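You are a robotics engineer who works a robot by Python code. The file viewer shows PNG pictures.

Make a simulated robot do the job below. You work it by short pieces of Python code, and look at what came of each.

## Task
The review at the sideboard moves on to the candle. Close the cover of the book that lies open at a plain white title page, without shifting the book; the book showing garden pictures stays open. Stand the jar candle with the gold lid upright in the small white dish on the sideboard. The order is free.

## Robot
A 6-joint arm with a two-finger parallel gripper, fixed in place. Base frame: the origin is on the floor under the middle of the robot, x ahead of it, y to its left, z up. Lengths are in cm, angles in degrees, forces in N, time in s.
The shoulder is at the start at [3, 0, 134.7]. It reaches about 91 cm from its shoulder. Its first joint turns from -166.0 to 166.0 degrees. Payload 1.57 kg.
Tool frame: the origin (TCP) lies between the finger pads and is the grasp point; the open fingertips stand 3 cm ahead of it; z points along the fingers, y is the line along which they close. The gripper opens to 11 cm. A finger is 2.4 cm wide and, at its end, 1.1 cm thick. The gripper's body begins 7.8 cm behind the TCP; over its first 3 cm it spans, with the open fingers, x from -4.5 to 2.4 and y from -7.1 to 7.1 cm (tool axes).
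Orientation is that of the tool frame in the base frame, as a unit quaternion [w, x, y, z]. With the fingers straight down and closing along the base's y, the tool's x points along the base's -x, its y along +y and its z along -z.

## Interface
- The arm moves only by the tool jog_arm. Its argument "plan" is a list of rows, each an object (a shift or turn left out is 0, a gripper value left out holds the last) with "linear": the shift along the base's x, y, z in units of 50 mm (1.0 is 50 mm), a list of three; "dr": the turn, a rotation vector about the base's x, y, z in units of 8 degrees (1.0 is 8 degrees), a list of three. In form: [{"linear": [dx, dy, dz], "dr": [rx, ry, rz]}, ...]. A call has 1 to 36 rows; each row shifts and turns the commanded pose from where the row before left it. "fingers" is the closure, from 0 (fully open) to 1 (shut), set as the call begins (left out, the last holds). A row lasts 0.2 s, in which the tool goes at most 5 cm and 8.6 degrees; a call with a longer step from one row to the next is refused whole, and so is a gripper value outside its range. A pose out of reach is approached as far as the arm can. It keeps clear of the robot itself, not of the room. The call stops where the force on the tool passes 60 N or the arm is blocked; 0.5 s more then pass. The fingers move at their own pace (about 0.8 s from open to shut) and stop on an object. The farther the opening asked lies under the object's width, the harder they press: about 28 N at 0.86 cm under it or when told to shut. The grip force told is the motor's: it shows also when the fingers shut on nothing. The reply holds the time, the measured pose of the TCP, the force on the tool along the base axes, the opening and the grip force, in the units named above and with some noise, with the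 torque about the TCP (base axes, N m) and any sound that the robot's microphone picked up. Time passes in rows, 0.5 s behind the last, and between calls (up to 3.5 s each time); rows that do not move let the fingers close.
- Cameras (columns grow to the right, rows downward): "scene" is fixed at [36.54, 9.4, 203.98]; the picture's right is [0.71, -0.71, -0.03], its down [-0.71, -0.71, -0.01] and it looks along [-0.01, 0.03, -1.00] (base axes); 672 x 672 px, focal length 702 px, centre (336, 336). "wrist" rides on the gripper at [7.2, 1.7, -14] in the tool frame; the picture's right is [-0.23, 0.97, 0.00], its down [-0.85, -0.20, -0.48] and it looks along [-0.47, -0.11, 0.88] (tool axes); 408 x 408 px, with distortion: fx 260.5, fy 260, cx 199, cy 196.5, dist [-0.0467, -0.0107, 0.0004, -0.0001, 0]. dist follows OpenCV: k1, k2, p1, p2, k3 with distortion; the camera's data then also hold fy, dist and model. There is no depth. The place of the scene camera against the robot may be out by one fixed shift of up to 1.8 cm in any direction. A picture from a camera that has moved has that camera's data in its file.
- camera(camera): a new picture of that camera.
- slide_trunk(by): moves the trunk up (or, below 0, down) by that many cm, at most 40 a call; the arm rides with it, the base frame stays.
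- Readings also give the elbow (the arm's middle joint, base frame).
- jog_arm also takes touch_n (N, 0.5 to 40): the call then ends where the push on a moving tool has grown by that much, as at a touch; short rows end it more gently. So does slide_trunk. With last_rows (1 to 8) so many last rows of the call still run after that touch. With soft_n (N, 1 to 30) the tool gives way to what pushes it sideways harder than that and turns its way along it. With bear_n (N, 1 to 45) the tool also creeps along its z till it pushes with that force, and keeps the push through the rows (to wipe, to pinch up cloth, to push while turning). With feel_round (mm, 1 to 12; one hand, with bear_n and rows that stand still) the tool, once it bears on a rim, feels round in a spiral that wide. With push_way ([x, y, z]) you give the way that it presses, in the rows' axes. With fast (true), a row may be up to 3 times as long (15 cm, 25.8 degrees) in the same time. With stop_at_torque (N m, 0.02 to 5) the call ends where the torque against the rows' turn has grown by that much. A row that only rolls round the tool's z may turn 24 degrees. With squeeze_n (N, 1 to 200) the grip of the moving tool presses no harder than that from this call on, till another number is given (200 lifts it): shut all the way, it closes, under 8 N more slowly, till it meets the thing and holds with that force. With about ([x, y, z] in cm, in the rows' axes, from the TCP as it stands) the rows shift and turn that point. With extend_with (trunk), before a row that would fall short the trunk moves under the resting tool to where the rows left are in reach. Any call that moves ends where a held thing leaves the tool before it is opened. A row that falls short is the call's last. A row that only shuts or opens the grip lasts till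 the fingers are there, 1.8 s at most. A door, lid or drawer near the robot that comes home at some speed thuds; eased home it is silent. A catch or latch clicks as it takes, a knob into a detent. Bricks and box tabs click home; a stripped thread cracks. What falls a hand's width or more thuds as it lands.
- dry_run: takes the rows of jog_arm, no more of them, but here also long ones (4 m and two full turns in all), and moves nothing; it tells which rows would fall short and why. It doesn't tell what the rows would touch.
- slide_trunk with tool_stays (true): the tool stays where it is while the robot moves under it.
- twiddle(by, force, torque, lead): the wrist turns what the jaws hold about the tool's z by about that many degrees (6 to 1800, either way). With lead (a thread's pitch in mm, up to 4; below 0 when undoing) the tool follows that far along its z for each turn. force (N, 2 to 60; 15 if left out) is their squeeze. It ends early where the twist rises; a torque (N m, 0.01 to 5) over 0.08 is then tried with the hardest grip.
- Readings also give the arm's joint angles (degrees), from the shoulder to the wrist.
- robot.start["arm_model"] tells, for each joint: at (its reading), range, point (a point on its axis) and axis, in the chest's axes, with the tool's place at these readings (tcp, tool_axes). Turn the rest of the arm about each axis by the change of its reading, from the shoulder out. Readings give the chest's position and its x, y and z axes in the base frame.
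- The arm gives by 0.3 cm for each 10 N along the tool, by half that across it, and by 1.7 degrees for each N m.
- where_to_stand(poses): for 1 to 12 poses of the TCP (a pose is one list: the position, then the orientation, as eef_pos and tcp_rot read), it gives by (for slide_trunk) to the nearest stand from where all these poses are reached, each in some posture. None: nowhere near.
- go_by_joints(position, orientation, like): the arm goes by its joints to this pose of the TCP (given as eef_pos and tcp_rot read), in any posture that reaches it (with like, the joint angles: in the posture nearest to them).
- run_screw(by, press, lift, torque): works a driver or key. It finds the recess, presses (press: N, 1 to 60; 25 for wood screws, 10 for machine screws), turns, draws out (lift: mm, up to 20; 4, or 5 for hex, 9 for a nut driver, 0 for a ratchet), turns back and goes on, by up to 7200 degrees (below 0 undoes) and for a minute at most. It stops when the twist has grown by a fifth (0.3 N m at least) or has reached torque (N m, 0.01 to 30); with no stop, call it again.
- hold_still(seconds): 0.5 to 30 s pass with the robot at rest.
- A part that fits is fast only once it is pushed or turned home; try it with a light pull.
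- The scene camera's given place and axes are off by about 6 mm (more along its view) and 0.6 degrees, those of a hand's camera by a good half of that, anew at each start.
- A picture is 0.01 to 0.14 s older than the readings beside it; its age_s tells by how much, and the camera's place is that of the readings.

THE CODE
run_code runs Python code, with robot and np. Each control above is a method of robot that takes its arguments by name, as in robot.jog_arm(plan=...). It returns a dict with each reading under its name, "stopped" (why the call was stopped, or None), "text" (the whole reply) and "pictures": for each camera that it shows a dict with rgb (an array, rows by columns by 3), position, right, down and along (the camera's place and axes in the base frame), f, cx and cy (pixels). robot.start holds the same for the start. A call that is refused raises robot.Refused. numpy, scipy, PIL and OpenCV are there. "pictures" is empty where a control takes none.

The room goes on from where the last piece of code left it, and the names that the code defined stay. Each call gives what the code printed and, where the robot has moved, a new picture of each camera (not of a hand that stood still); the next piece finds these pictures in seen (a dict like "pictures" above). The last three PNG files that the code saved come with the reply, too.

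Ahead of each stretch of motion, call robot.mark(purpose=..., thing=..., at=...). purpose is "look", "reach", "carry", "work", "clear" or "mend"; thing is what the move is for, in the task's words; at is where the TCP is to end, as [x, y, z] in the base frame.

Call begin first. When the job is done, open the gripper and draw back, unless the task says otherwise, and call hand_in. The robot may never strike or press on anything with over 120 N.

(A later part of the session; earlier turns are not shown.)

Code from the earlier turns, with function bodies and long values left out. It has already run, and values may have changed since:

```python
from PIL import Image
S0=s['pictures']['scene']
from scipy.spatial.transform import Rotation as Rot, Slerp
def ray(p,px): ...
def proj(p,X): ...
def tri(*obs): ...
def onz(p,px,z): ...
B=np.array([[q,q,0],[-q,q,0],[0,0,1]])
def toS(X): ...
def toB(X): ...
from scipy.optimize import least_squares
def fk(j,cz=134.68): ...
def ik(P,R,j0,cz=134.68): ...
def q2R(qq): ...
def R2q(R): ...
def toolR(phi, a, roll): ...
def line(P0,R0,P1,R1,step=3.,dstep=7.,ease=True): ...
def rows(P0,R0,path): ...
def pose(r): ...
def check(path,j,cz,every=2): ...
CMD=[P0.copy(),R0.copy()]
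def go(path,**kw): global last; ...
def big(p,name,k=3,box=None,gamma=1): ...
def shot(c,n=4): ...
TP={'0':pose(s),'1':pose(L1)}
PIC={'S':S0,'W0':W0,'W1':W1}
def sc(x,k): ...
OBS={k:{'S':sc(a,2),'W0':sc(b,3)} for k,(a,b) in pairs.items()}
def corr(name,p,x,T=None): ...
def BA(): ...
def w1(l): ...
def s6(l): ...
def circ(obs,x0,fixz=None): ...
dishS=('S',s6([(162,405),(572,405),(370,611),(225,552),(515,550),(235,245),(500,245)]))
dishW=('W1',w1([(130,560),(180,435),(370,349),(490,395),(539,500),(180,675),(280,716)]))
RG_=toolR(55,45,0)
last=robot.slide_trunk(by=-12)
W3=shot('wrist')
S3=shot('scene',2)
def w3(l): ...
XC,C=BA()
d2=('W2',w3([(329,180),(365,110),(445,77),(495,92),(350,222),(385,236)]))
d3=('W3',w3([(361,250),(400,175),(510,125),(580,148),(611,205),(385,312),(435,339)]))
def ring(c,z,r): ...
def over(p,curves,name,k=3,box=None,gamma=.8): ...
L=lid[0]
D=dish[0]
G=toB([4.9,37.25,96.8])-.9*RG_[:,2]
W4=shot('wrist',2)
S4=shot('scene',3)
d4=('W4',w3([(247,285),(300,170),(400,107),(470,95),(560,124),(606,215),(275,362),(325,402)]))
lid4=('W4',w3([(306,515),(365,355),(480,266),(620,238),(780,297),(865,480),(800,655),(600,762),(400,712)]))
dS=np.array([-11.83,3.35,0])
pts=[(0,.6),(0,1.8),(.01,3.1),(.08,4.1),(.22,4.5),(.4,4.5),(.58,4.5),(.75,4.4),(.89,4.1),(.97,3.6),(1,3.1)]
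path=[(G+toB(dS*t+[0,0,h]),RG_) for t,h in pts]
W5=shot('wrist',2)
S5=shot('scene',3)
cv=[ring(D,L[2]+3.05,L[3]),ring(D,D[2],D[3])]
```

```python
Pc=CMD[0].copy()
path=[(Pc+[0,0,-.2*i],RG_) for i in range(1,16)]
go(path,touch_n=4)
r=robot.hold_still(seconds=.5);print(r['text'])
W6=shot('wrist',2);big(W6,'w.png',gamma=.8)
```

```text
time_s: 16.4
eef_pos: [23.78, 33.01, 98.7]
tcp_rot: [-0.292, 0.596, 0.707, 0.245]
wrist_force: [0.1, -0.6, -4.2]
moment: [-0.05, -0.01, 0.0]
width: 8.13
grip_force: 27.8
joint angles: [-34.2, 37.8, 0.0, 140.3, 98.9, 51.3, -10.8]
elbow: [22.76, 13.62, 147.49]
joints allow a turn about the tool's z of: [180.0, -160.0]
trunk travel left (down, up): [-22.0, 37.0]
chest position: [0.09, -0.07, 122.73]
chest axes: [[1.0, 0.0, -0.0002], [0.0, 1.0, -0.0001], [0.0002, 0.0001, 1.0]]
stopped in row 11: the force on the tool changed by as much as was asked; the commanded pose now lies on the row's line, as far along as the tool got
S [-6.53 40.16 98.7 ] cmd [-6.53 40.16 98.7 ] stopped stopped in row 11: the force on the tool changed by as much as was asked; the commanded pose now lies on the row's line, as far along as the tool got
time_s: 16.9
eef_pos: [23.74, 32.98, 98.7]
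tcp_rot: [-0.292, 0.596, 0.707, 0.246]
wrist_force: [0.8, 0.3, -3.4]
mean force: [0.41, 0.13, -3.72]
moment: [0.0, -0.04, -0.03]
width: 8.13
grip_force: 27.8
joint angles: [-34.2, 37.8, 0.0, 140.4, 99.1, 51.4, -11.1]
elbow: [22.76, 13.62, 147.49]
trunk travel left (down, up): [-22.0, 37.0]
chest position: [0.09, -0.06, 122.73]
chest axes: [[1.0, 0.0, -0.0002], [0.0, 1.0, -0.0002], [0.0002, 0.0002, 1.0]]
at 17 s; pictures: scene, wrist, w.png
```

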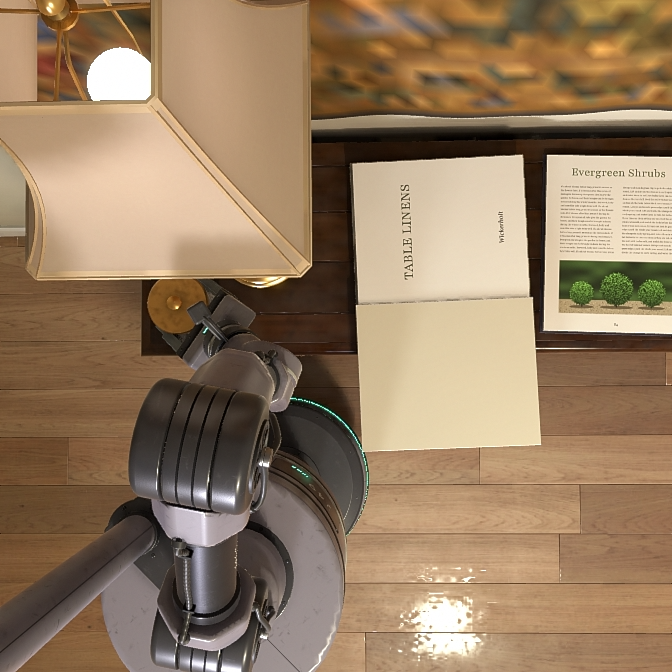

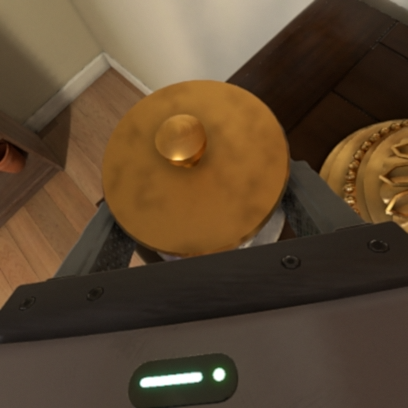

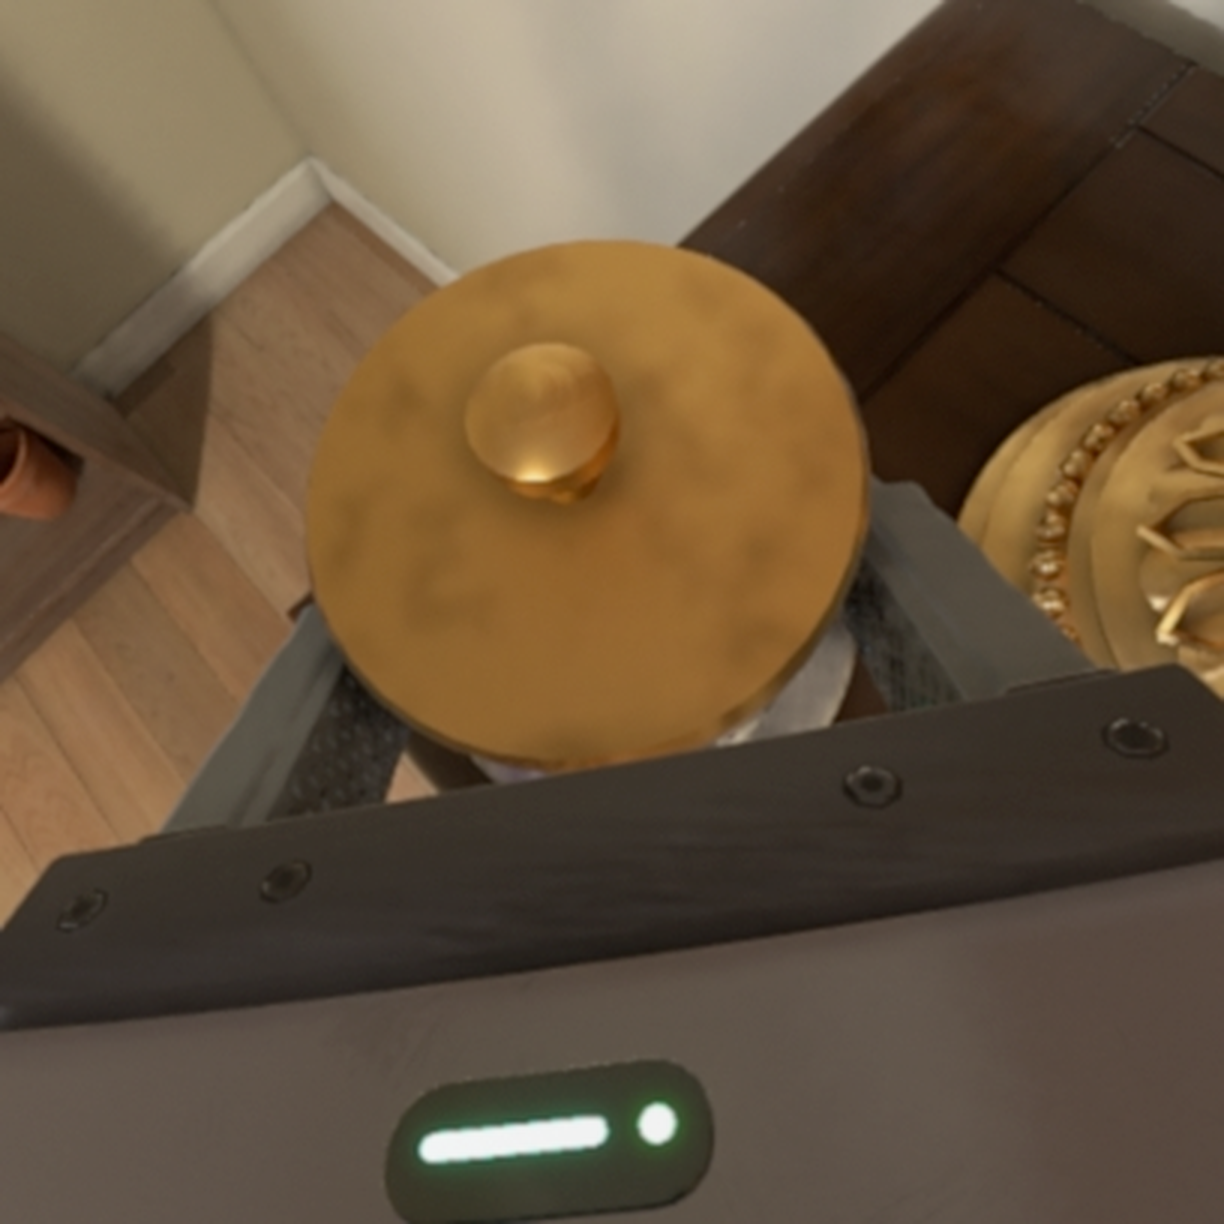

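```python
Pd=CMD[0]+[0,0,-.12]
go([(Pd,RG_)]*3)
if last['mean force'][2]>-2.5:
    Pb=Pd-10*RG_[:,2]
    robot.mark(purpose='clear',thing='jar candle with the gold lid',at=Pb.tolist())
    go([(Pd,RG_)],fingers=0)
    go(line(Pd,RG_,Pb,RG_,2))
W7=shot('wrist',3);S7=shot('scene',3);TP['7']=pose(last);PIC['W7']=W7;C['W7']=corr('W7',W7,XC)
cv=[ring(D,L[2]+1.2,L[3]),ring(D,D[2],D[3])]
over(dict(C['S'],rgb=S7['rgb']),cv,'a.png',8,(125,255,295,385));over(C['W7'],cv,'b.png')
```

```text
time_s: 17.6
eef_pos: [23.76, 32.99, 98.67]
tcp_rot: [-0.293, 0.592, 0.709, 0.248]
wrist_force: [0.6, 0.5, -1.1]
mean force: [0.47, 0.65, -0.61]
moment: [0.0, 0.09, -0.03]
width: 8.13
grip_force: 28.1
joint angles: [-33.9, 38.0, 0.0, 140.3, 98.8, 51.8, -11.9]
elbow: [22.9, 13.47, 147.49]
joints allow a turn about the tool's z of: [180.0, -160.0]
trunk travel left (down, up): [-22.0, 37.0]
chest position: [0.07, -0.07, 122.73]
chest axes: [[1.0, 0.0, 0.0], [0.0, 1.0, -0.0001], [0.0, 0.0001, 1.0]]
S [-6.53 40.13 98.67] cmd [-6.53 40.16 98.58] stopped None
time_s: 18.4
eef_pos: [23.74, 32.91, 98.66]
tcp_rot: [-0.293, 0.591, 0.709, 0.248]
wrist_force: [0.3, -1.3, -0.6]
mean force: [0.06, 0.3, 0.5]
moment: [0.02, -0.03, 0.02]
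width: 11.0
grip_force: 0.1
joint angles: [-33.9, 38.3, 0.0, 140.2, 98.9, 51.9, -12.0]
elbow: [23.06, 13.46, 147.24]
joints allow a turn about the tool's z of: [180.0, -160.0]
trunk travel left (down, up): [-22.0, 37.0]
chest position: [0.06, -0.08, 122.73]
chest axes: [[1.0, 0.0, 0.0001], [0.0, 1.0, 0.0], [-0.0001, 0.0, 1.0]]
heard: snap
S [-6.48 40.06 98.66] cmd [-6.53 40.16 98.58] stopped None
time_s: 20.2
eef_pos: [24.96, 25.83, 105.7]
tcp_rot: [-0.293, 0.591, 0.709, 0.248]
wrist_force: [-0.1, -0.3, 0.1]
moment: [-0.01, 0.02, 0.0]
width: 11.0
grip_force: 0.2
joint angles: [-19.6, 22.2, 0.0, 145.8, 73.8, 51.7, 3.1]
elbow: [18.37, 5.44, 153.08]
joints allow a turn about the tool's z of: [170.0, -170.0]
trunk travel left (down, up): [-22.0, 37.0]
chest position: [0.08, -0.07, 122.73]
chest axes: [[1.0, 0.0, -0.0001], [0.0, 1.0, -0.0001], [0.0001, 0.0001, 1.0]]
S [ -0.62  35.91 105.7 ] cmd [ -0.73  36.1  105.65] stopped None
at 20 s; pictures: scene, wrist, a.png, b.png
```

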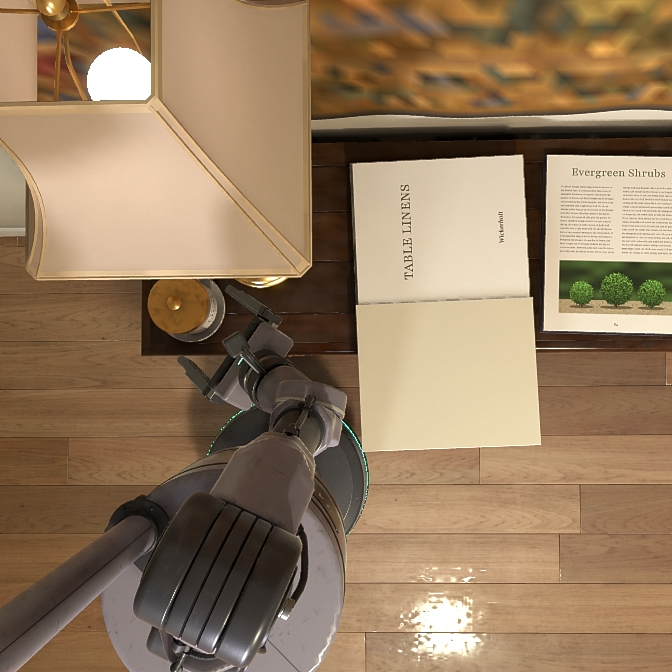

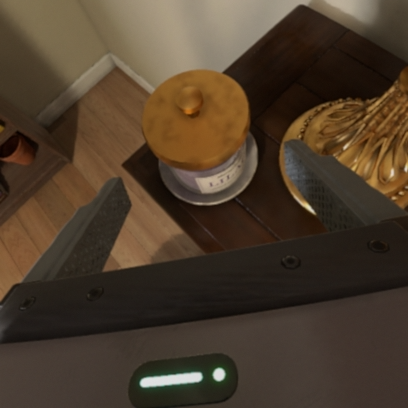

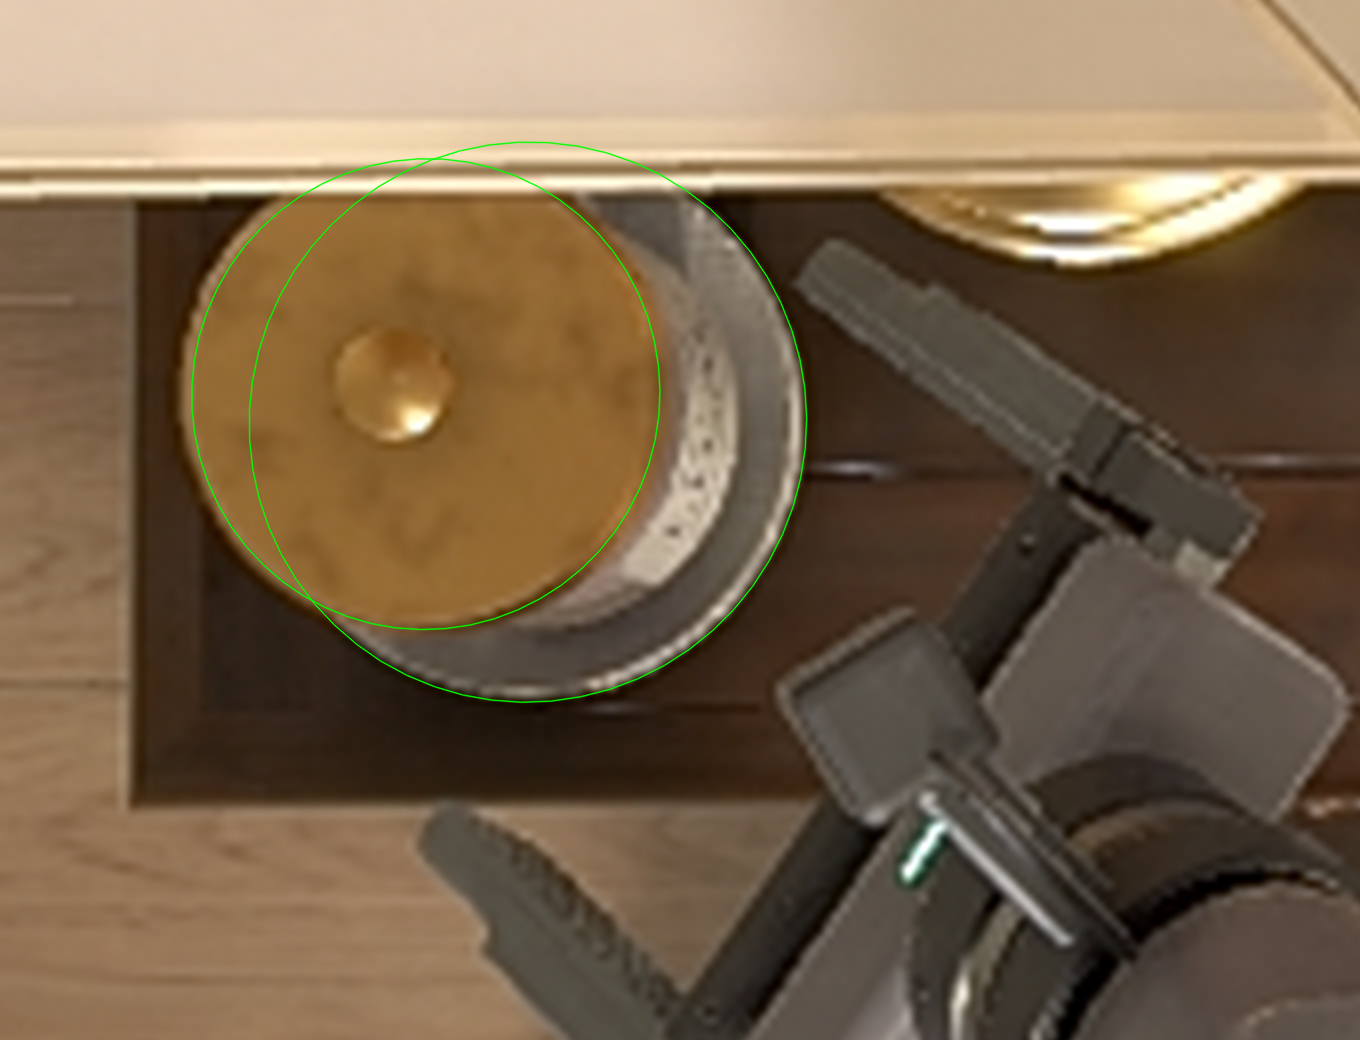

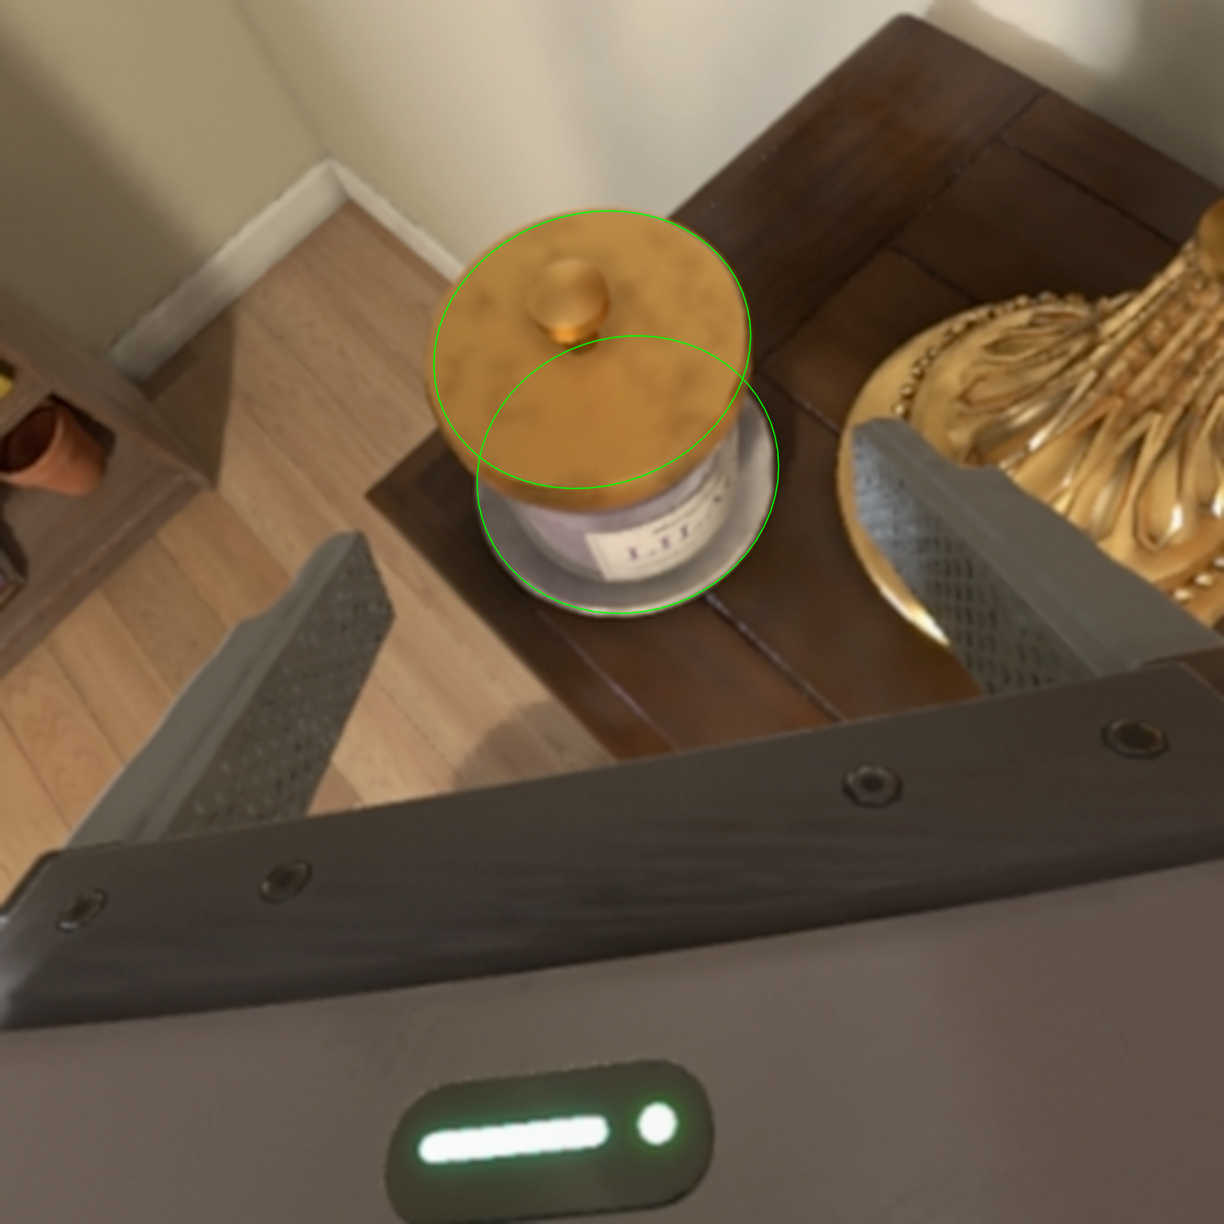

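```python
C['S7']=dict(C['S'],rgb=S7['rgb'])
k7,e=tri((C['S7'],(125+393/8,255+384/8)),(C['W7'],sc((569,298),3)));print('knob',toS(k7),e)
def oncyl(c,px,cen,r):
    o,d=ray(C[c],px);o=toS(o);d=toS(d);a=d[:2]@d[:2];b=(o[:2]-cen)@d[:2];cc=(o[:2]-cen)@(o[:2]-cen)-r*r
    return o+d*(-b-np.sqrt(b*b-a*cc))/a
k3=tri((C['S'],OBS['knob']['S']),(C['W3'],OBS['knob']['W3']))[0]
print('knob-label before',toS(k3)-oncyl('W3',sc((597,524),3),toS(k3)[:2],4.15),'after',toS(k7)-oncyl('W7',sc((583,531),3),toS(k7)[:2],4.15))
for z in(96,96.6,97.2):print(z,[toS(onz(C['S'],sc(p,2),z)) for p in[(712,610),(1066,594),(1082,888),(725,903),(704,326),(1046,309)]])
def edgefit(sp,c,a,b):
    o,d1=ray(C[c],a);_,d2=ray(C[c],b);n=np.cross(d1,d2);os_,ds=ray(C['S'],sp)
    return toS(os_+ds*((o-os_)@n)/(ds@n))
for sp in[(712,610),(725,903)]:print('left edge',edgefit(sc(sp,2),'W2',sc((816,374),3),sc((486,785),3)),edgefit(sc(sp,2),'W1',sc((794,484),3),sc((568,771),3)),edgefit(sc(sp,2),'W0',sc((1032,152),3),sc((848,0),3)))
print('painting',edgefit(sc((700,236),2),'W1',sc((820,0),3),sc((1224,190),3)))
big(S0,'a.png',6,(490,270,590,460),.6)
```

```text
knob [ -7.28  40.52 104.22] [0.06, 0.06]
knob-label before [-2.67  3.18  5.15] after [-2.5   3.31  5.72]
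96 [array([19.06, 40.51, 96.  ]), array([46.37, 41.4 , 96.  ]), array([47.19, 18.8 , 96.  ]), array([19.81, 17.84, 96.  ]), array([18.69, 62.71, 96.  ]), array([45.21, 63.55, 96.  ])]
96.6 [array([19.06, 40.47, 96.6 ]), array([46.21, 41.36, 96.6 ]), array([47.03, 18.88, 96.6 ]), array([19.8 , 17.92, 96.6 ]), array([18.69, 62.55, 96.6 ]), array([45.07, 63.38, 96.6 ])]
97.2 [array([19.06, 40.43, 97.2 ]), array([46.06, 41.31, 97.2 ]), array([46.88, 18.95, 97.2 ]), array([19.8, 18. , 97.2]), array([18.69, 62.39, 97.2 ]), array([44.92, 63.21, 97.2 ])]
left edge [19.06 40.45 96.9 ] [19.06 40.43 97.24] [19.06 40.47 96.6 ]
left edge [19.8  17.96 96.87] [19.8  17.97 97.  ] [19.79 18.13 98.08]
painting [ 18.48  68.42 100.08]
at 20 s; pictures: a.png
```

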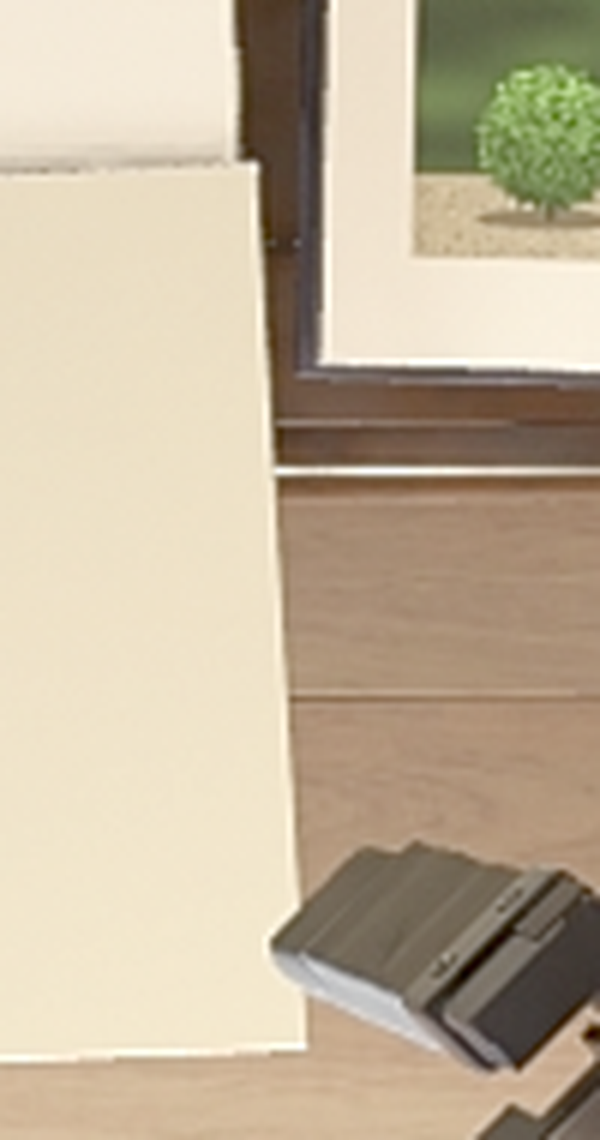

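```python
from scipy.ndimage import map_coordinates
from scipy.interpolate import PchipInterpolator as PC
def lidfit(c,seed):
    im=C[c]['rgb'].astype(float);g=(im[...,0]-im[...,2])
    pts=[]
    for t in np.radians(np.arange(0,360,6)):
        rr=np.arange(38,60,.1);x=seed[0]+rr*np.cos(t);y=seed[1]+rr*np.sin(t)
        v=map_coordinates(g,[y-.5,x-.5],order=3);i=np.argmin(np.gradient(v));pts.append((x[i],y[i]))
    rs=[tuple(map(toS,ray(C[c],p))) for p in pts]
    def f(x):
        return [min(np.linalg.norm((o+d*(x[2]-h-o[2])/d[2])[:2]-x[:2]) for h in np.linspace(0,1.4,8))-4.4 for o,d in rs]
    o,d=map(toS,ray(C[c],seed));r=least_squares(f,o+22*d,loss='cauchy',f_scale=.05);return r.x
for c,seed,lab in(('W3',(199,122),(597,524)),('W7',(196,120),(583,531))):
    x=lidfit(c,seed);print(c,x,x-oncyl(c,sc(lab,3),x[:2],4.15))
Image.fromarray(np.hstack([W3['rgb'][60:210,135:265],W7['rgb'][60:210,132:262]])).resize((1560,900),Image.LANCZOS).save('a.png')

# book frame: origin at right end of hinge
H=toB([46.15,41.35,96.7]);BK=B@Rot.from_euler('z',1.9,degrees=True).as_matrix()
def gripper_pts(g):
    F={}
    for n,sg in(('A',-1),('B',1)):
        l=[]
        for z in np.arange(-7.8,3.01,.2):
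            w=np.interp(z,[0,3],[1.2,.95]);t=np.interp(z,[-7.8,-.5,0,3],[1.7,1.6,1.15,1.1])
            for x in np.linspace(-w,w,7):
                for y in(0,t/2,t):l.append((x,sg*(g/2+y),z))
        F[n]=np.array(l)
    F['body']=np.array([(x,y,z) for x in np.linspace(-4.5,2.4,8) for y in np.linspace(-6.3,6.3,13) for z in np.linspace(-14,-7.8,7)]+[(4*np.cos(t),4*np.sin(t),z) for t in np.linspace(0,6.28,16) for z in np.linspace(-26,-14,7)])
    F['cam']=np.array([(7.2+x,1.7+y,-15+z) for x in(-2.2,0,2.2) for y in(-2.2,0,2.2) for z in(-2.5,0,2)])
    return F
def sdbox(p,lo,hi):
    c=(np.array(lo)+hi)/2;h=(np.array(hi)-lo)/2;d=np.abs(p-c)-h
    return np.linalg.norm(np.maximum(d,0),axis=1)+np.minimum(d.max(1),0)
def CF(th): return BK@Rot.from_euler('x',th,degrees=True).as_matrix()
def dcover(p,th): return sdbox((p-H)@CF(th),[-27.1,0,-.17],[0,22.5,.17]).min()
def denv(p):
    return min(sdbox((p-H)@BK,[-26.9,-.2,-5],[-.3,22.2,-.2]).min(),sdbox(toS(p),[48,35,80],[95,65,94.3]).min(),sdbox(toS(p),[-16,33,0],[120,68,92.3]).min(),(66-toS(p)[:,1]).min())
GAP=6.;GP=gripper_pts(GAP)
TH=[0,15,45,70,90,110,135,180]
PHI=PC(TH,[32,32,34,38,43,47,50,50]);AA=PC(TH,[24,24,18,16,16,16,16,16]);RHO=PC(TH,[11.5,11.5,14,15.5,16,16,16,16])
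def fork(th,ins=1.7):
    Cf=CF(th);d=toolR(float(PHI(th)),float(AA(th)),0)[:,2]
    y=np.cross(d,Cf[:,1]);y/=np.linalg.norm(y);R=np.stack([np.cross(y,d),y,d],1)
    Rc=Cf.T@R
    tips=[Rc@[0,sg*GAP/2,3] for sg in(-1,1)]
    m=np.logaddexp(2*tips[0][0],2*tips[1][0])/2
    p=np.array([-ins-m,float(RHO(th))-tips[0][1],0])
    a=GP['A']@Rc.T+p;b=GP['B']@Rc.T+p
    nA=.17-a[a[:,0]<0,2].min();nB=-.17-b[b[:,0]<0,2].max()
    w=np.clip((th-75)/30,0,1);p[2]=w*nA+(1-w)*nB
    return H+Cf@p,R,nB-nA
j=np.array([30,50,0,60,90,90,-90.])
for th in range(180,9,-10):
    P,R,play=fork(th);j,e=ik(P,R,j,112.7);pt=fk(j,112.7)[2];Wd={k:v@R.T+P for k,v in GP.items()}
    print(th,toS(P).round(1),'play %.1f'%play,j.round(0),round(e,1),'reach %.1f'%np.linalg.norm(pt[4]-pt[1]),'cov',[round(dcover(Wd[k],th),1).item() for k in('body','cam')],round(dcover(np.linspace(pt[2],pt[4],20),th),1),'env',[round(denv(Wd[k]),1).item() for k in Wd])
```

```text
W3 [  4.85  37.14 101.23] [-2.65  3.19  3.37]
W7 [ -7.14  40.39 102.61] [-2.58  3.25  3.57]
180 [46.1 23.4 99.5] play 4.4 [  39.   71.    0.   52.  -14.  152. -126.] 0.0 reach 62.5 cov [5.3, 10.6] 19.7 env [7.5, 11.7, 11.7, 23.4]
170 [ 46.5  24.1 102.6] play 5.0 [  39.   69.    0.   51.  -17.  157. -115.] 0.0 reach 62.7 cov [5.2, 10.6] 18.6 env [9.0, 13.6, 13.0, 24.8]
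160 [ 46.8  25.3 105.6] play 5.5 [  38.   67.    0.   49.  -19.  162. -102.] 0.0 reach 63.1 cov [5.0, 10.4] 17.6 env [10.6, 14.7, 14.3, 26.1]
150 [ 46.6  26.9 107.9] play 5.3 [ 36.  65.   0.  49. -19. 164. -86.] 0.0 reach 63.2 cov [4.6, 10.1] 16.7 env [12.2, 15.7, 15.4, 27.1]
140 [ 46.2  28.8 109.8] play 4.8 [ 34.  63.   0.  49. -15. 162. -68.] 0.0 reach 63.2 cov [4.1, 9.7] 16.2 env [13.5, 16.2, 16.3, 27.6]
130 [ 45.7  30.9 111.3] play 4.1 [ 32.  62.   0.  49. -10. 159. -50.] 0.0 reach 63.2 cov [3.9, 9.4] 16.2 env [15.0, 16.1, 16.9, 27.9]
120 [ 45.2  33.2 112.4] play 3.4 [ 31.  60.   0.  50.  -3. 152. -31.] 0.0 reach 62.9 cov [3.9, 9.2] 17.0 env [15.3, 16.0, 17.3, 28.2]
110 [ 44.8  35.6 113.2] play 2.7 [ 29.  59.   0.  51.   5. 145. -14.] 0.0 reach 62.7 cov [4.3, 9.4] 18.3 env [15.3, 15.9, 17.4, 28.3]
100 [ 44.5  37.8 113.5] play 2.1 [ 27.  58.   0.  53.  11. 139.   1.] 0.0 reach 62.4 cov [5.2, 10.0] 20.1 env [15.3, 15.7, 17.3, 28.1]
90 [ 44.1  40.  113.5] play 1.5 [ 25.  57.   0.  55.  17. 132.  14.] 0.0 reach 62.0 cov [6.3, 11.0] 22.1 env [15.3, 15.3, 17.1, 27.6]
80 [ 43.8  42.5 113. ] play 1.0 [ 23.  56.   0.  57.  24. 125.  25.] 0.0 reach 61.6 cov [7.2, 12.0] 23.7 env [15.1, 14.3, 15.5, 26.3]
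70 [ 43.6  45.1 111.8] play 0.6 [ 21.  57.   0.  58.  30. 118.  34.] 0.0 reach 61.3 cov [7.5, 12.8] 24.2 env [14.1, 12.8, 13.6, 24.4]
60 [ 43.4  47.4 110. ] play 0.2 [ 19.  58.   0.  59.  34. 112.  42.] 0.0 reach 61.1 cov [6.6, 13.2] 23.8 env [12.6, 10.6, 11.5, 22.3]
50 [ 43.2  49.  107.8] play 0.0 [ 18.  59.   0.  59.  37. 107.  48.] 0.0 reach 61.0 cov [5.6, 13.4] 22.9 env [10.6, 8.2, 9.3, 20.1]
40 [ 43.1  50.  105.5] play -0.0 [ 17.  61.   0.  60.  39. 103.  54.] 0.0 reach 60.9 cov [4.6, 13.3] 21.7 env [8.5, 5.5, 7.1, 17.9]
30 [ 43.1  50.2 103.1] play 0.0 [16. 61.  0. 61. 40. 98. 59.] 0.0 reach 60.6 cov [3.7, 13.0] 20.4 env [6.2, 2.8, 5.1, 15.7]
20 [ 43.1  50.1 101.1] play 0.3 [16. 62.  0. 62. 40. 95. 65.] 0.0 reach 60.3 cov [2.7, 12.6] 19.3 env [4.3, 0.5, 3.2, 13.6]
10 [43.2 50.2 99.8] play 1.1 [16. 64.  0. 61. 40. 94. 73.] 0.0 reach 60.5 cov [1.6, 12.1] 18.4 env [3.3, -1.0, 1.7, 11.5]
at 20 s; pictures: a.png
```

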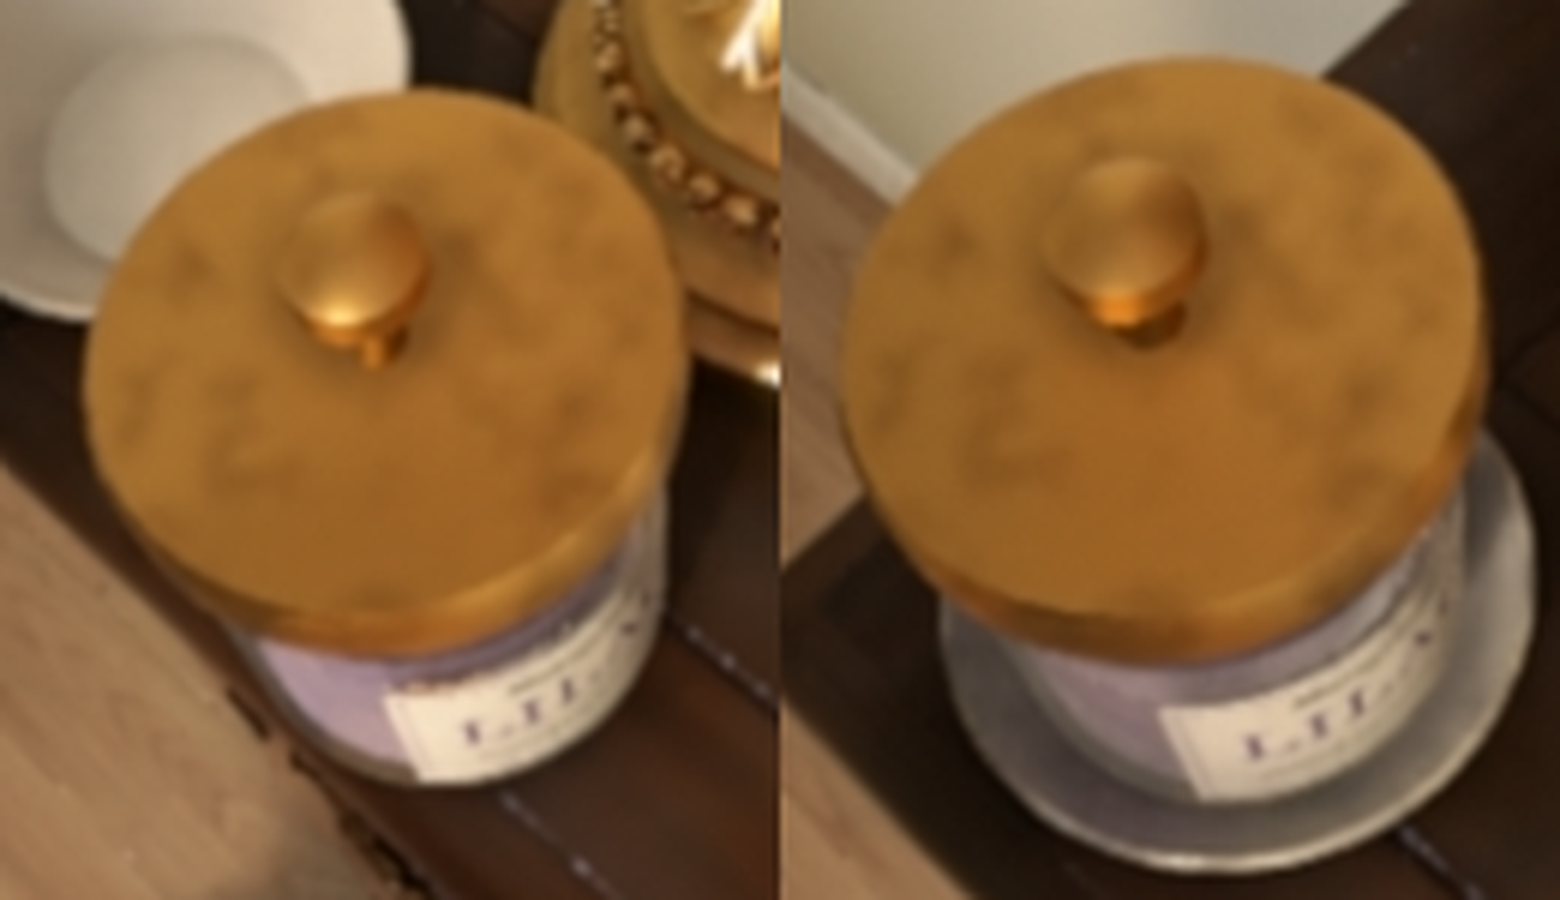

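```python
GAP=6.6;GP=gripper_pts(GAP);CZ=122.73
PHI=PC(TH,[35,35,37,41,43,42,38,34]);AA=PC(TH,[21,21,17,17,18,20,22,22]);RHO=PC(TH,[13,13,14,15.5,16,16,16,16])
Pf,Rf,_=fork(180);Pin=Pf+[0,0,-1.3]
Ppre=Pin+toB([5.5,-3.5,.6])
print('pre',toS(Ppre),'in',toS(Pin))
way=np.array([toS(CMD[0]),[12,31,107],[30,25.5,107.5],[44,21.5,107],[50,20.2,104.5],toS(Ppre)])
sd=np.r_[0,np.cumsum(np.linalg.norm(np.diff(way,axis=0),axis=1))];cur=PC(sd/sd[-1],way)
w=np.r_[.35,.7,np.ones(12),.8,.7,.6,.5,.4,.25];ts=np.clip(np.cumsum(w)/w.sum(),0,1)
sl=Slerp([0,1],Rot.from_matrix([CMD[1],Rf]))
transit=[(toB(cur(t)),sl(min(1,t/.92)).as_matrix()) for t in ts]
j=np.array(last['joint angles'])
def rep(tag,P,R,th,j):
    j,e=ik(P,R,j,CZ);pt=fk(j,CZ)[2];Wd={k:v@R.T+P for k,v in GP.items()}
    print(tag,toS(P).round(1),j.round(0),round(e,1),'reach %.1f'%np.linalg.norm(pt[4]-pt[1]),'cov',[round(dcover(Wd[k],th),1).item() for k in Wd],round(dcover(np.linspace(pt[2],pt[4],20),th),1),'env',[round(denv(Wd[k]),1).item() for k in Wd])
    return j
for i,(P,R) in enumerate(transit+[(Pin,Rf)]): j=rep(i,P,R,180,j)
for th in range(180,14,-10):
    P,R,play=fork(th);j=rep(th,P,R,th,j)
print(robot.dry_run(plan=rows(*CMD,transit+[(Pin,Rf)]+[fork(t)[:2] for t in np.linspace(180,20,14)]))['text'])
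```

```text
pre [50.04 19.43 98.3 ] in [44.54 22.93 97.7 ]
0 [  0.4  35.6 105.8] [-17.  22.   0. 146.  73.  52.   0.] 0.0 reach 26.3 cov [20.6, 17.1, 14.1, 25.0] 26.7 env [10.5, 10.9, 15.1, 25.9]
1 [  2.8  34.6 106.1] [-12.  21.   0. 147.  69.  53.  -6.] 0.0 reach 26.0 cov [18.8, 15.8, 13.8, 24.8] 26.7 env [10.6, 11.4, 15.0, 25.9]
2 [  6.2  33.2 106.5] [ -4.  20.   0. 147.  63.  54. -15.] 0.0 reach 26.0 cov [16.0, 14.1, 13.5, 24.3] 26.8 env [10.7, 12.3, 15.6, 26.3]
3 [  9.6  31.9 106.9] [  4.  20.   0. 146.  58.  56. -24.] 0.0 reach 26.6 cov [13.0, 12.4, 11.6, 23.2] 27.0 env [10.9, 13.0, 16.8, 26.9]
4 [ 13.1  30.6 107. ] [ 11.  21.   0. 143.  53.  59. -34.] 0.0 reach 27.7 cov [10.1, 10.8, 10.2, 22.2] 26.9 env [11.1, 12.1, 18.2, 27.7]
5 [ 16.6  29.5 107.2] [ 17.  23.   0. 140.  48.  62. -43.] 0.0 reach 29.4 cov [7.1, 9.9, 9.9, 21.4] 26.7 env [11.4, 12.1, 19.0, 28.5]
6 [ 20.1  28.4 107.3] [ 23.  26.   0. 136.  43.  66. -52.] 0.0 reach 31.6 cov [5.4, 10.1, 9.7, 20.8] 26.7 env [11.6, 12.8, 19.4, 28.9]
7 [ 23.6  27.4 107.4] [ 28.  29.   0. 131.  39.  71. -60.] 0.0 reach 34.2 cov [5.3, 10.6, 9.5, 20.2] 26.6 env [11.9, 13.9, 19.7, 29.2]
8 [ 27.2  26.3 107.5] [ 32.  32.   0. 125.  34.  75. -68.] 0.0 reach 37.0 cov [5.2, 11.1, 9.4, 19.5] 26.5 env [12.2, 15.0, 19.9, 29.6]
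9 [ 30.7  25.3 107.5] [ 36.  36.   0. 118.  31.  81. -76.] 0.0 reach 40.2 cov [5.2, 11.4, 9.3, 19.0] 26.5 env [12.5, 16.1, 20.2, 29.9]
10 [ 34.3  24.2 107.5] [ 38.  40.   0. 111.  27.  87. -84.] 0.0 reach 43.6 cov [5.2, 11.7, 9.3, 18.6] 26.5 env [12.9, 16.9, 20.5, 30.3]
11 [ 37.8  23.2 107.3] [ 41.  45.   0. 102.  23.  93. -92.] 0.0 reach 47.2 cov [5.1, 11.7, 9.4, 18.2] 26.5 env [13.2, 17.4, 20.8, 30.6]
12 [ 41.4  22.2 107.2] [  43.   50.    0.   93.   19.  101. -100.] 0.0 reach 50.9 cov [4.9, 11.6, 9.6, 17.9] 27.0 env [13.5, 17.9, 21.0, 30.8]
13 [ 44.9  21.3 106.9] [  44.   56.    0.   81.   15.  109. -108.] 0.0 reach 54.8 cov [4.7, 11.3, 10.1, 17.6] 27.9 env [13.7, 18.3, 21.1, 30.9]
14 [ 48.3  20.7 105.9] [  45.   64.    0.   68.   11.  117. -114.] 0.0 reach 58.7 cov [4.2, 10.2, 11.3, 17.3] 28.8 env [13.4, 17.6, 20.8, 30.5]
15 [ 50.   20.2 104.6] [  45.   70.    0.   60.    8.  123. -120.] 0.0 reach 60.9 cov [4.4, 8.9, 12.0, 17.1] 28.6 env [12.8, 17.0, 20.1, 29.9]
16 [ 50.   19.9 103. ] [  46.   72.    0.   57.    7.  124. -124.] 0.0 reach 61.4 cov [3.7, 7.2, 11.4, 16.3] 27.7 env [12.0, 16.3, 19.4, 29.2]
17 [ 50.   19.7 101.2] [  46.   75.    0.   56.    7.  123. -125.] 0.0 reach 61.8 cov [3.1, 5.4, 10.6, 15.7] 26.7 env [11.4, 15.1, 18.6, 28.7]
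18 [50.  19.5 99.5] [  46.   77.    0.   54.    8.  123. -125.] 0.0 reach 62.2 cov [3.3, 3.6, 10.0, 15.2] 25.8 env [10.9, 14.0, 18.0, 28.2]
19 [50.  19.4 98.3] [  46.   79.    0.   52.    8.  123. -125.] 0.0 reach 62.5 cov [3.9, 2.5, 9.5, 14.9] 25.2 env [10.7, 13.4, 17.6, 27.9]
20 [44.5 22.9 97.7] [  43.   71.    0.   73.   18.  108. -126.] 0.0 reach 57.3 cov [1.0, 1.9, 3.8, 9.7] 20.4 env [7.2, 10.3, 14.2, 24.4]
180 [44.5 22.9 99. ] [  43.   69.    0.   75.   17.  108. -125.] 0.0 reach 57.0 cov [0.0, 3.2, 4.3, 10.2] 21.1 env [7.5, 11.3, 14.7, 24.9]
170 [ 45.1  23.6 102.6] [  42.   65.    0.   75.   16.  112. -109.] 0.0 reach 57.0 cov [0.0, 4.5, 4.3, 10.3] 21.1 env [9.0, 13.8, 16.0, 26.3]
160 [ 45.9  24.9 105.9] [ 41.  63.   0.  73.  15. 115. -88.] 0.0 reach 57.5 cov [-0.0, 5.7, 4.3, 10.3] 21.0 env [10.7, 15.3, 17.1, 27.7]
150 [ 46.   26.7 108.4] [ 39.  61.   0.  71.  15. 117. -67.] 0.0 reach 57.9 cov [0.0, 5.9, 4.0, 10.1] 20.4 env [12.3, 16.2, 18.0, 28.8]
140 [ 45.3  28.5 110.1] [ 37.  59.   0.  72.  15. 117. -49.] 0.0 reach 57.7 cov [0.0, 4.7, 3.4, 9.6] 19.6 env [13.8, 16.5, 18.7, 29.3]
130 [ 44.8  30.5 111.6] [ 34.  58.   0.  72.  16. 118. -33.] 0.0 reach 57.8 cov [-0.0, 3.4, 3.2, 9.2] 19.2 env [15.3, 16.2, 19.0, 29.6]
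120 [ 44.5  32.9 112.7] [ 32.  59.   0.  68.  16. 120. -20.] 0.0 reach 58.7 cov [0.0, 2.5, 3.3, 9.1] 19.2 env [15.4, 16.0, 18.8, 29.5]
110 [ 44.2  35.4 113.4] [ 29.  60.   0.  65.  17. 122.  -9.] 0.0 reach 59.7 cov [-0.0, 1.9, 3.6, 9.0] 19.5 env [15.4, 15.9, 18.5, 29.3]
100 [ 44.   37.8 113.7] [ 27.  62.   0.  61.  18. 123.   1.] 0.0 reach 60.5 cov [0.4, 1.2, 4.7, 9.6] 20.6 env [15.3, 15.7, 18.0, 28.8]
90 [ 43.9  40.  113.6] [ 25.  64.   0.  58.  20. 123.  10.] 0.0 reach 61.2 cov [0.9, 0.6, 6.0, 10.7] 22.1 env [15.4, 15.3, 17.4, 27.9]
80 [ 43.7  42.3 113.1] [ 23.  65.   0.  56.  23. 120.  19.] 0.0 reach 61.7 cov [1.3, 0.2, 7.1, 11.8] 23.7 env [15.2, 14.3, 15.9, 26.5]
70 [ 43.5  44.7 112. ] [ 21.  67.   0.  54.  28. 117.  28.] 0.0 reach 62.0 cov [1.4, 0.0, 7.7, 12.8] 24.4 env [14.4, 12.8, 14.0, 24.8]
60 [ 43.3  46.9 110.2] [ 19.  69.   0.  53.  32. 112.  36.] 0.0 reach 62.3 cov [1.1, 0.0, 7.0, 13.4] 24.1 env [13.0, 10.7, 11.9, 22.7]
50 [ 43.2  48.6 108.1] [ 18.  72.   0.  53.  35. 108.  43.] 0.0 reach 62.4 cov [0.9, 0.0, 6.0, 13.6] 23.3 env [11.1, 8.3, 9.5, 20.4]
40 [ 43.1  49.8 106.1] [ 17.  74.   0.  51.  38. 105.  49.] 0.0 reach 62.7 cov [1.0, -0.0, 4.9, 13.5] 22.0 env [9.4, 5.9, 7.4, 18.0]
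30 [ 43.1  50.6 104.1] [ 16.  76.   0.  50.  39. 102.  57.] 0.0 reach 62.9 cov [1.2, -0.0, 3.9, 13.3] 20.6 env [7.6, 3.5, 5.5, 15.8]
20 [ 43.1  51.2 102.2] [16. 78.  0. 48. 40. 99. 65.] 0.0 reach 63.2 cov [1.5, 0.0, 2.9, 12.8] 19.3 env [6.0, 1.3, 3.6, 13.7]
every row is in reach
at 20 s; pictures: scene, wrist
```

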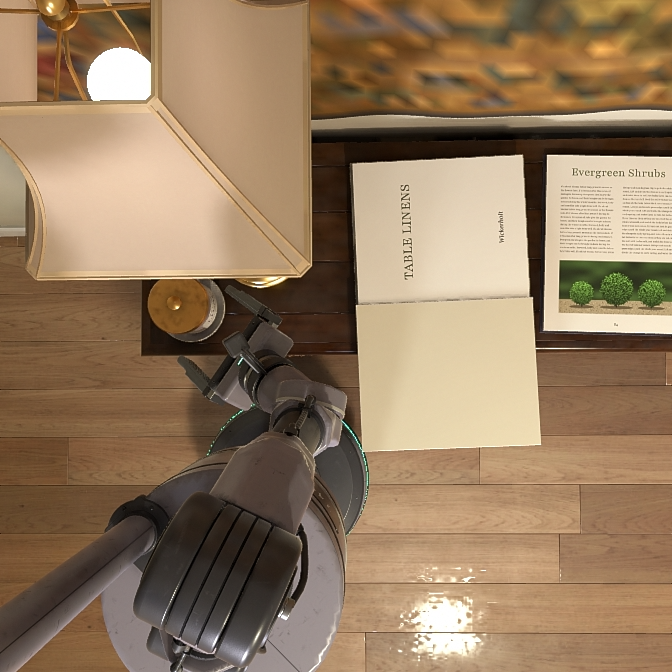

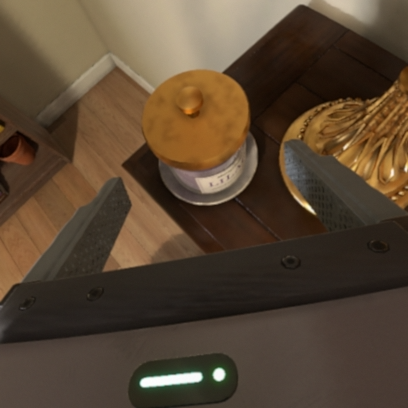

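```python
robot.mark(purpose='reach',thing='cover of the book open at the title page',at=Pin.tolist())
go(transit,fingers=.4)
W8=shot('wrist',3);S8=shot('scene',3);TP['8']=pose(last);PIC['W8']=W8;C['W8']=corr('W8',W8,XC)
def outline(th,lo=0):
    c=np.array([[-27.1,0,0],[0,0,0],[0,22.5,0],[-27.1,22.5,0],[-27.1,0,0]])
    return H+np.concatenate([np.linspace(c[i],c[i+1],30) for i in range(4)])@CF(th).T
def vis(p,cv):
    X=cv-p['position'];ok=(X@p['along'])/np.linalg.norm(X,axis=1)>.62
    return [cv[i:i+2] for i in range(len(cv)-1) if ok[i] and ok[i+1]]
over(C['W8'],vis(C['W8'],outline(180))+vis(C['W8'],outline(0)),'b.png')
over(dict(C['S'],rgb=S8['rgb']),[outline(180)],'a.png',4,(340,270,672,560))
```

```text
time_s: 24.6
eef_pos: [49.12, -21.77, 98.37]
tcp_rot: [0.199, -0.145, 0.817, 0.521]
wrist_force: [0.4, 0.2, -0.7]
moment: [-0.01, 0.0, 0.02]
width: 6.6
grip_force: 0.0
joint angles: [46.4, 78.8, 0.0, 52.3, 7.3, 122.8, -125.0]
elbow: [26.67, -25.24, 125.52]
joints allow a turn about the tool's z of: [290.0, -40.0]
trunk travel left (down, up): [-22.0, 37.0]
chest position: [0.07, -0.08, 122.73]
chest axes: [[1.0, 0.0, 0.0], [0.0, 1.0, 0.0], [0.0, 0.0, 1.0]]
S [50.13 19.34 98.37] cmd [50.04 19.43 98.3 ] stopped None
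at 25 s; pictures: scene, wrist, b.png, a.png
```

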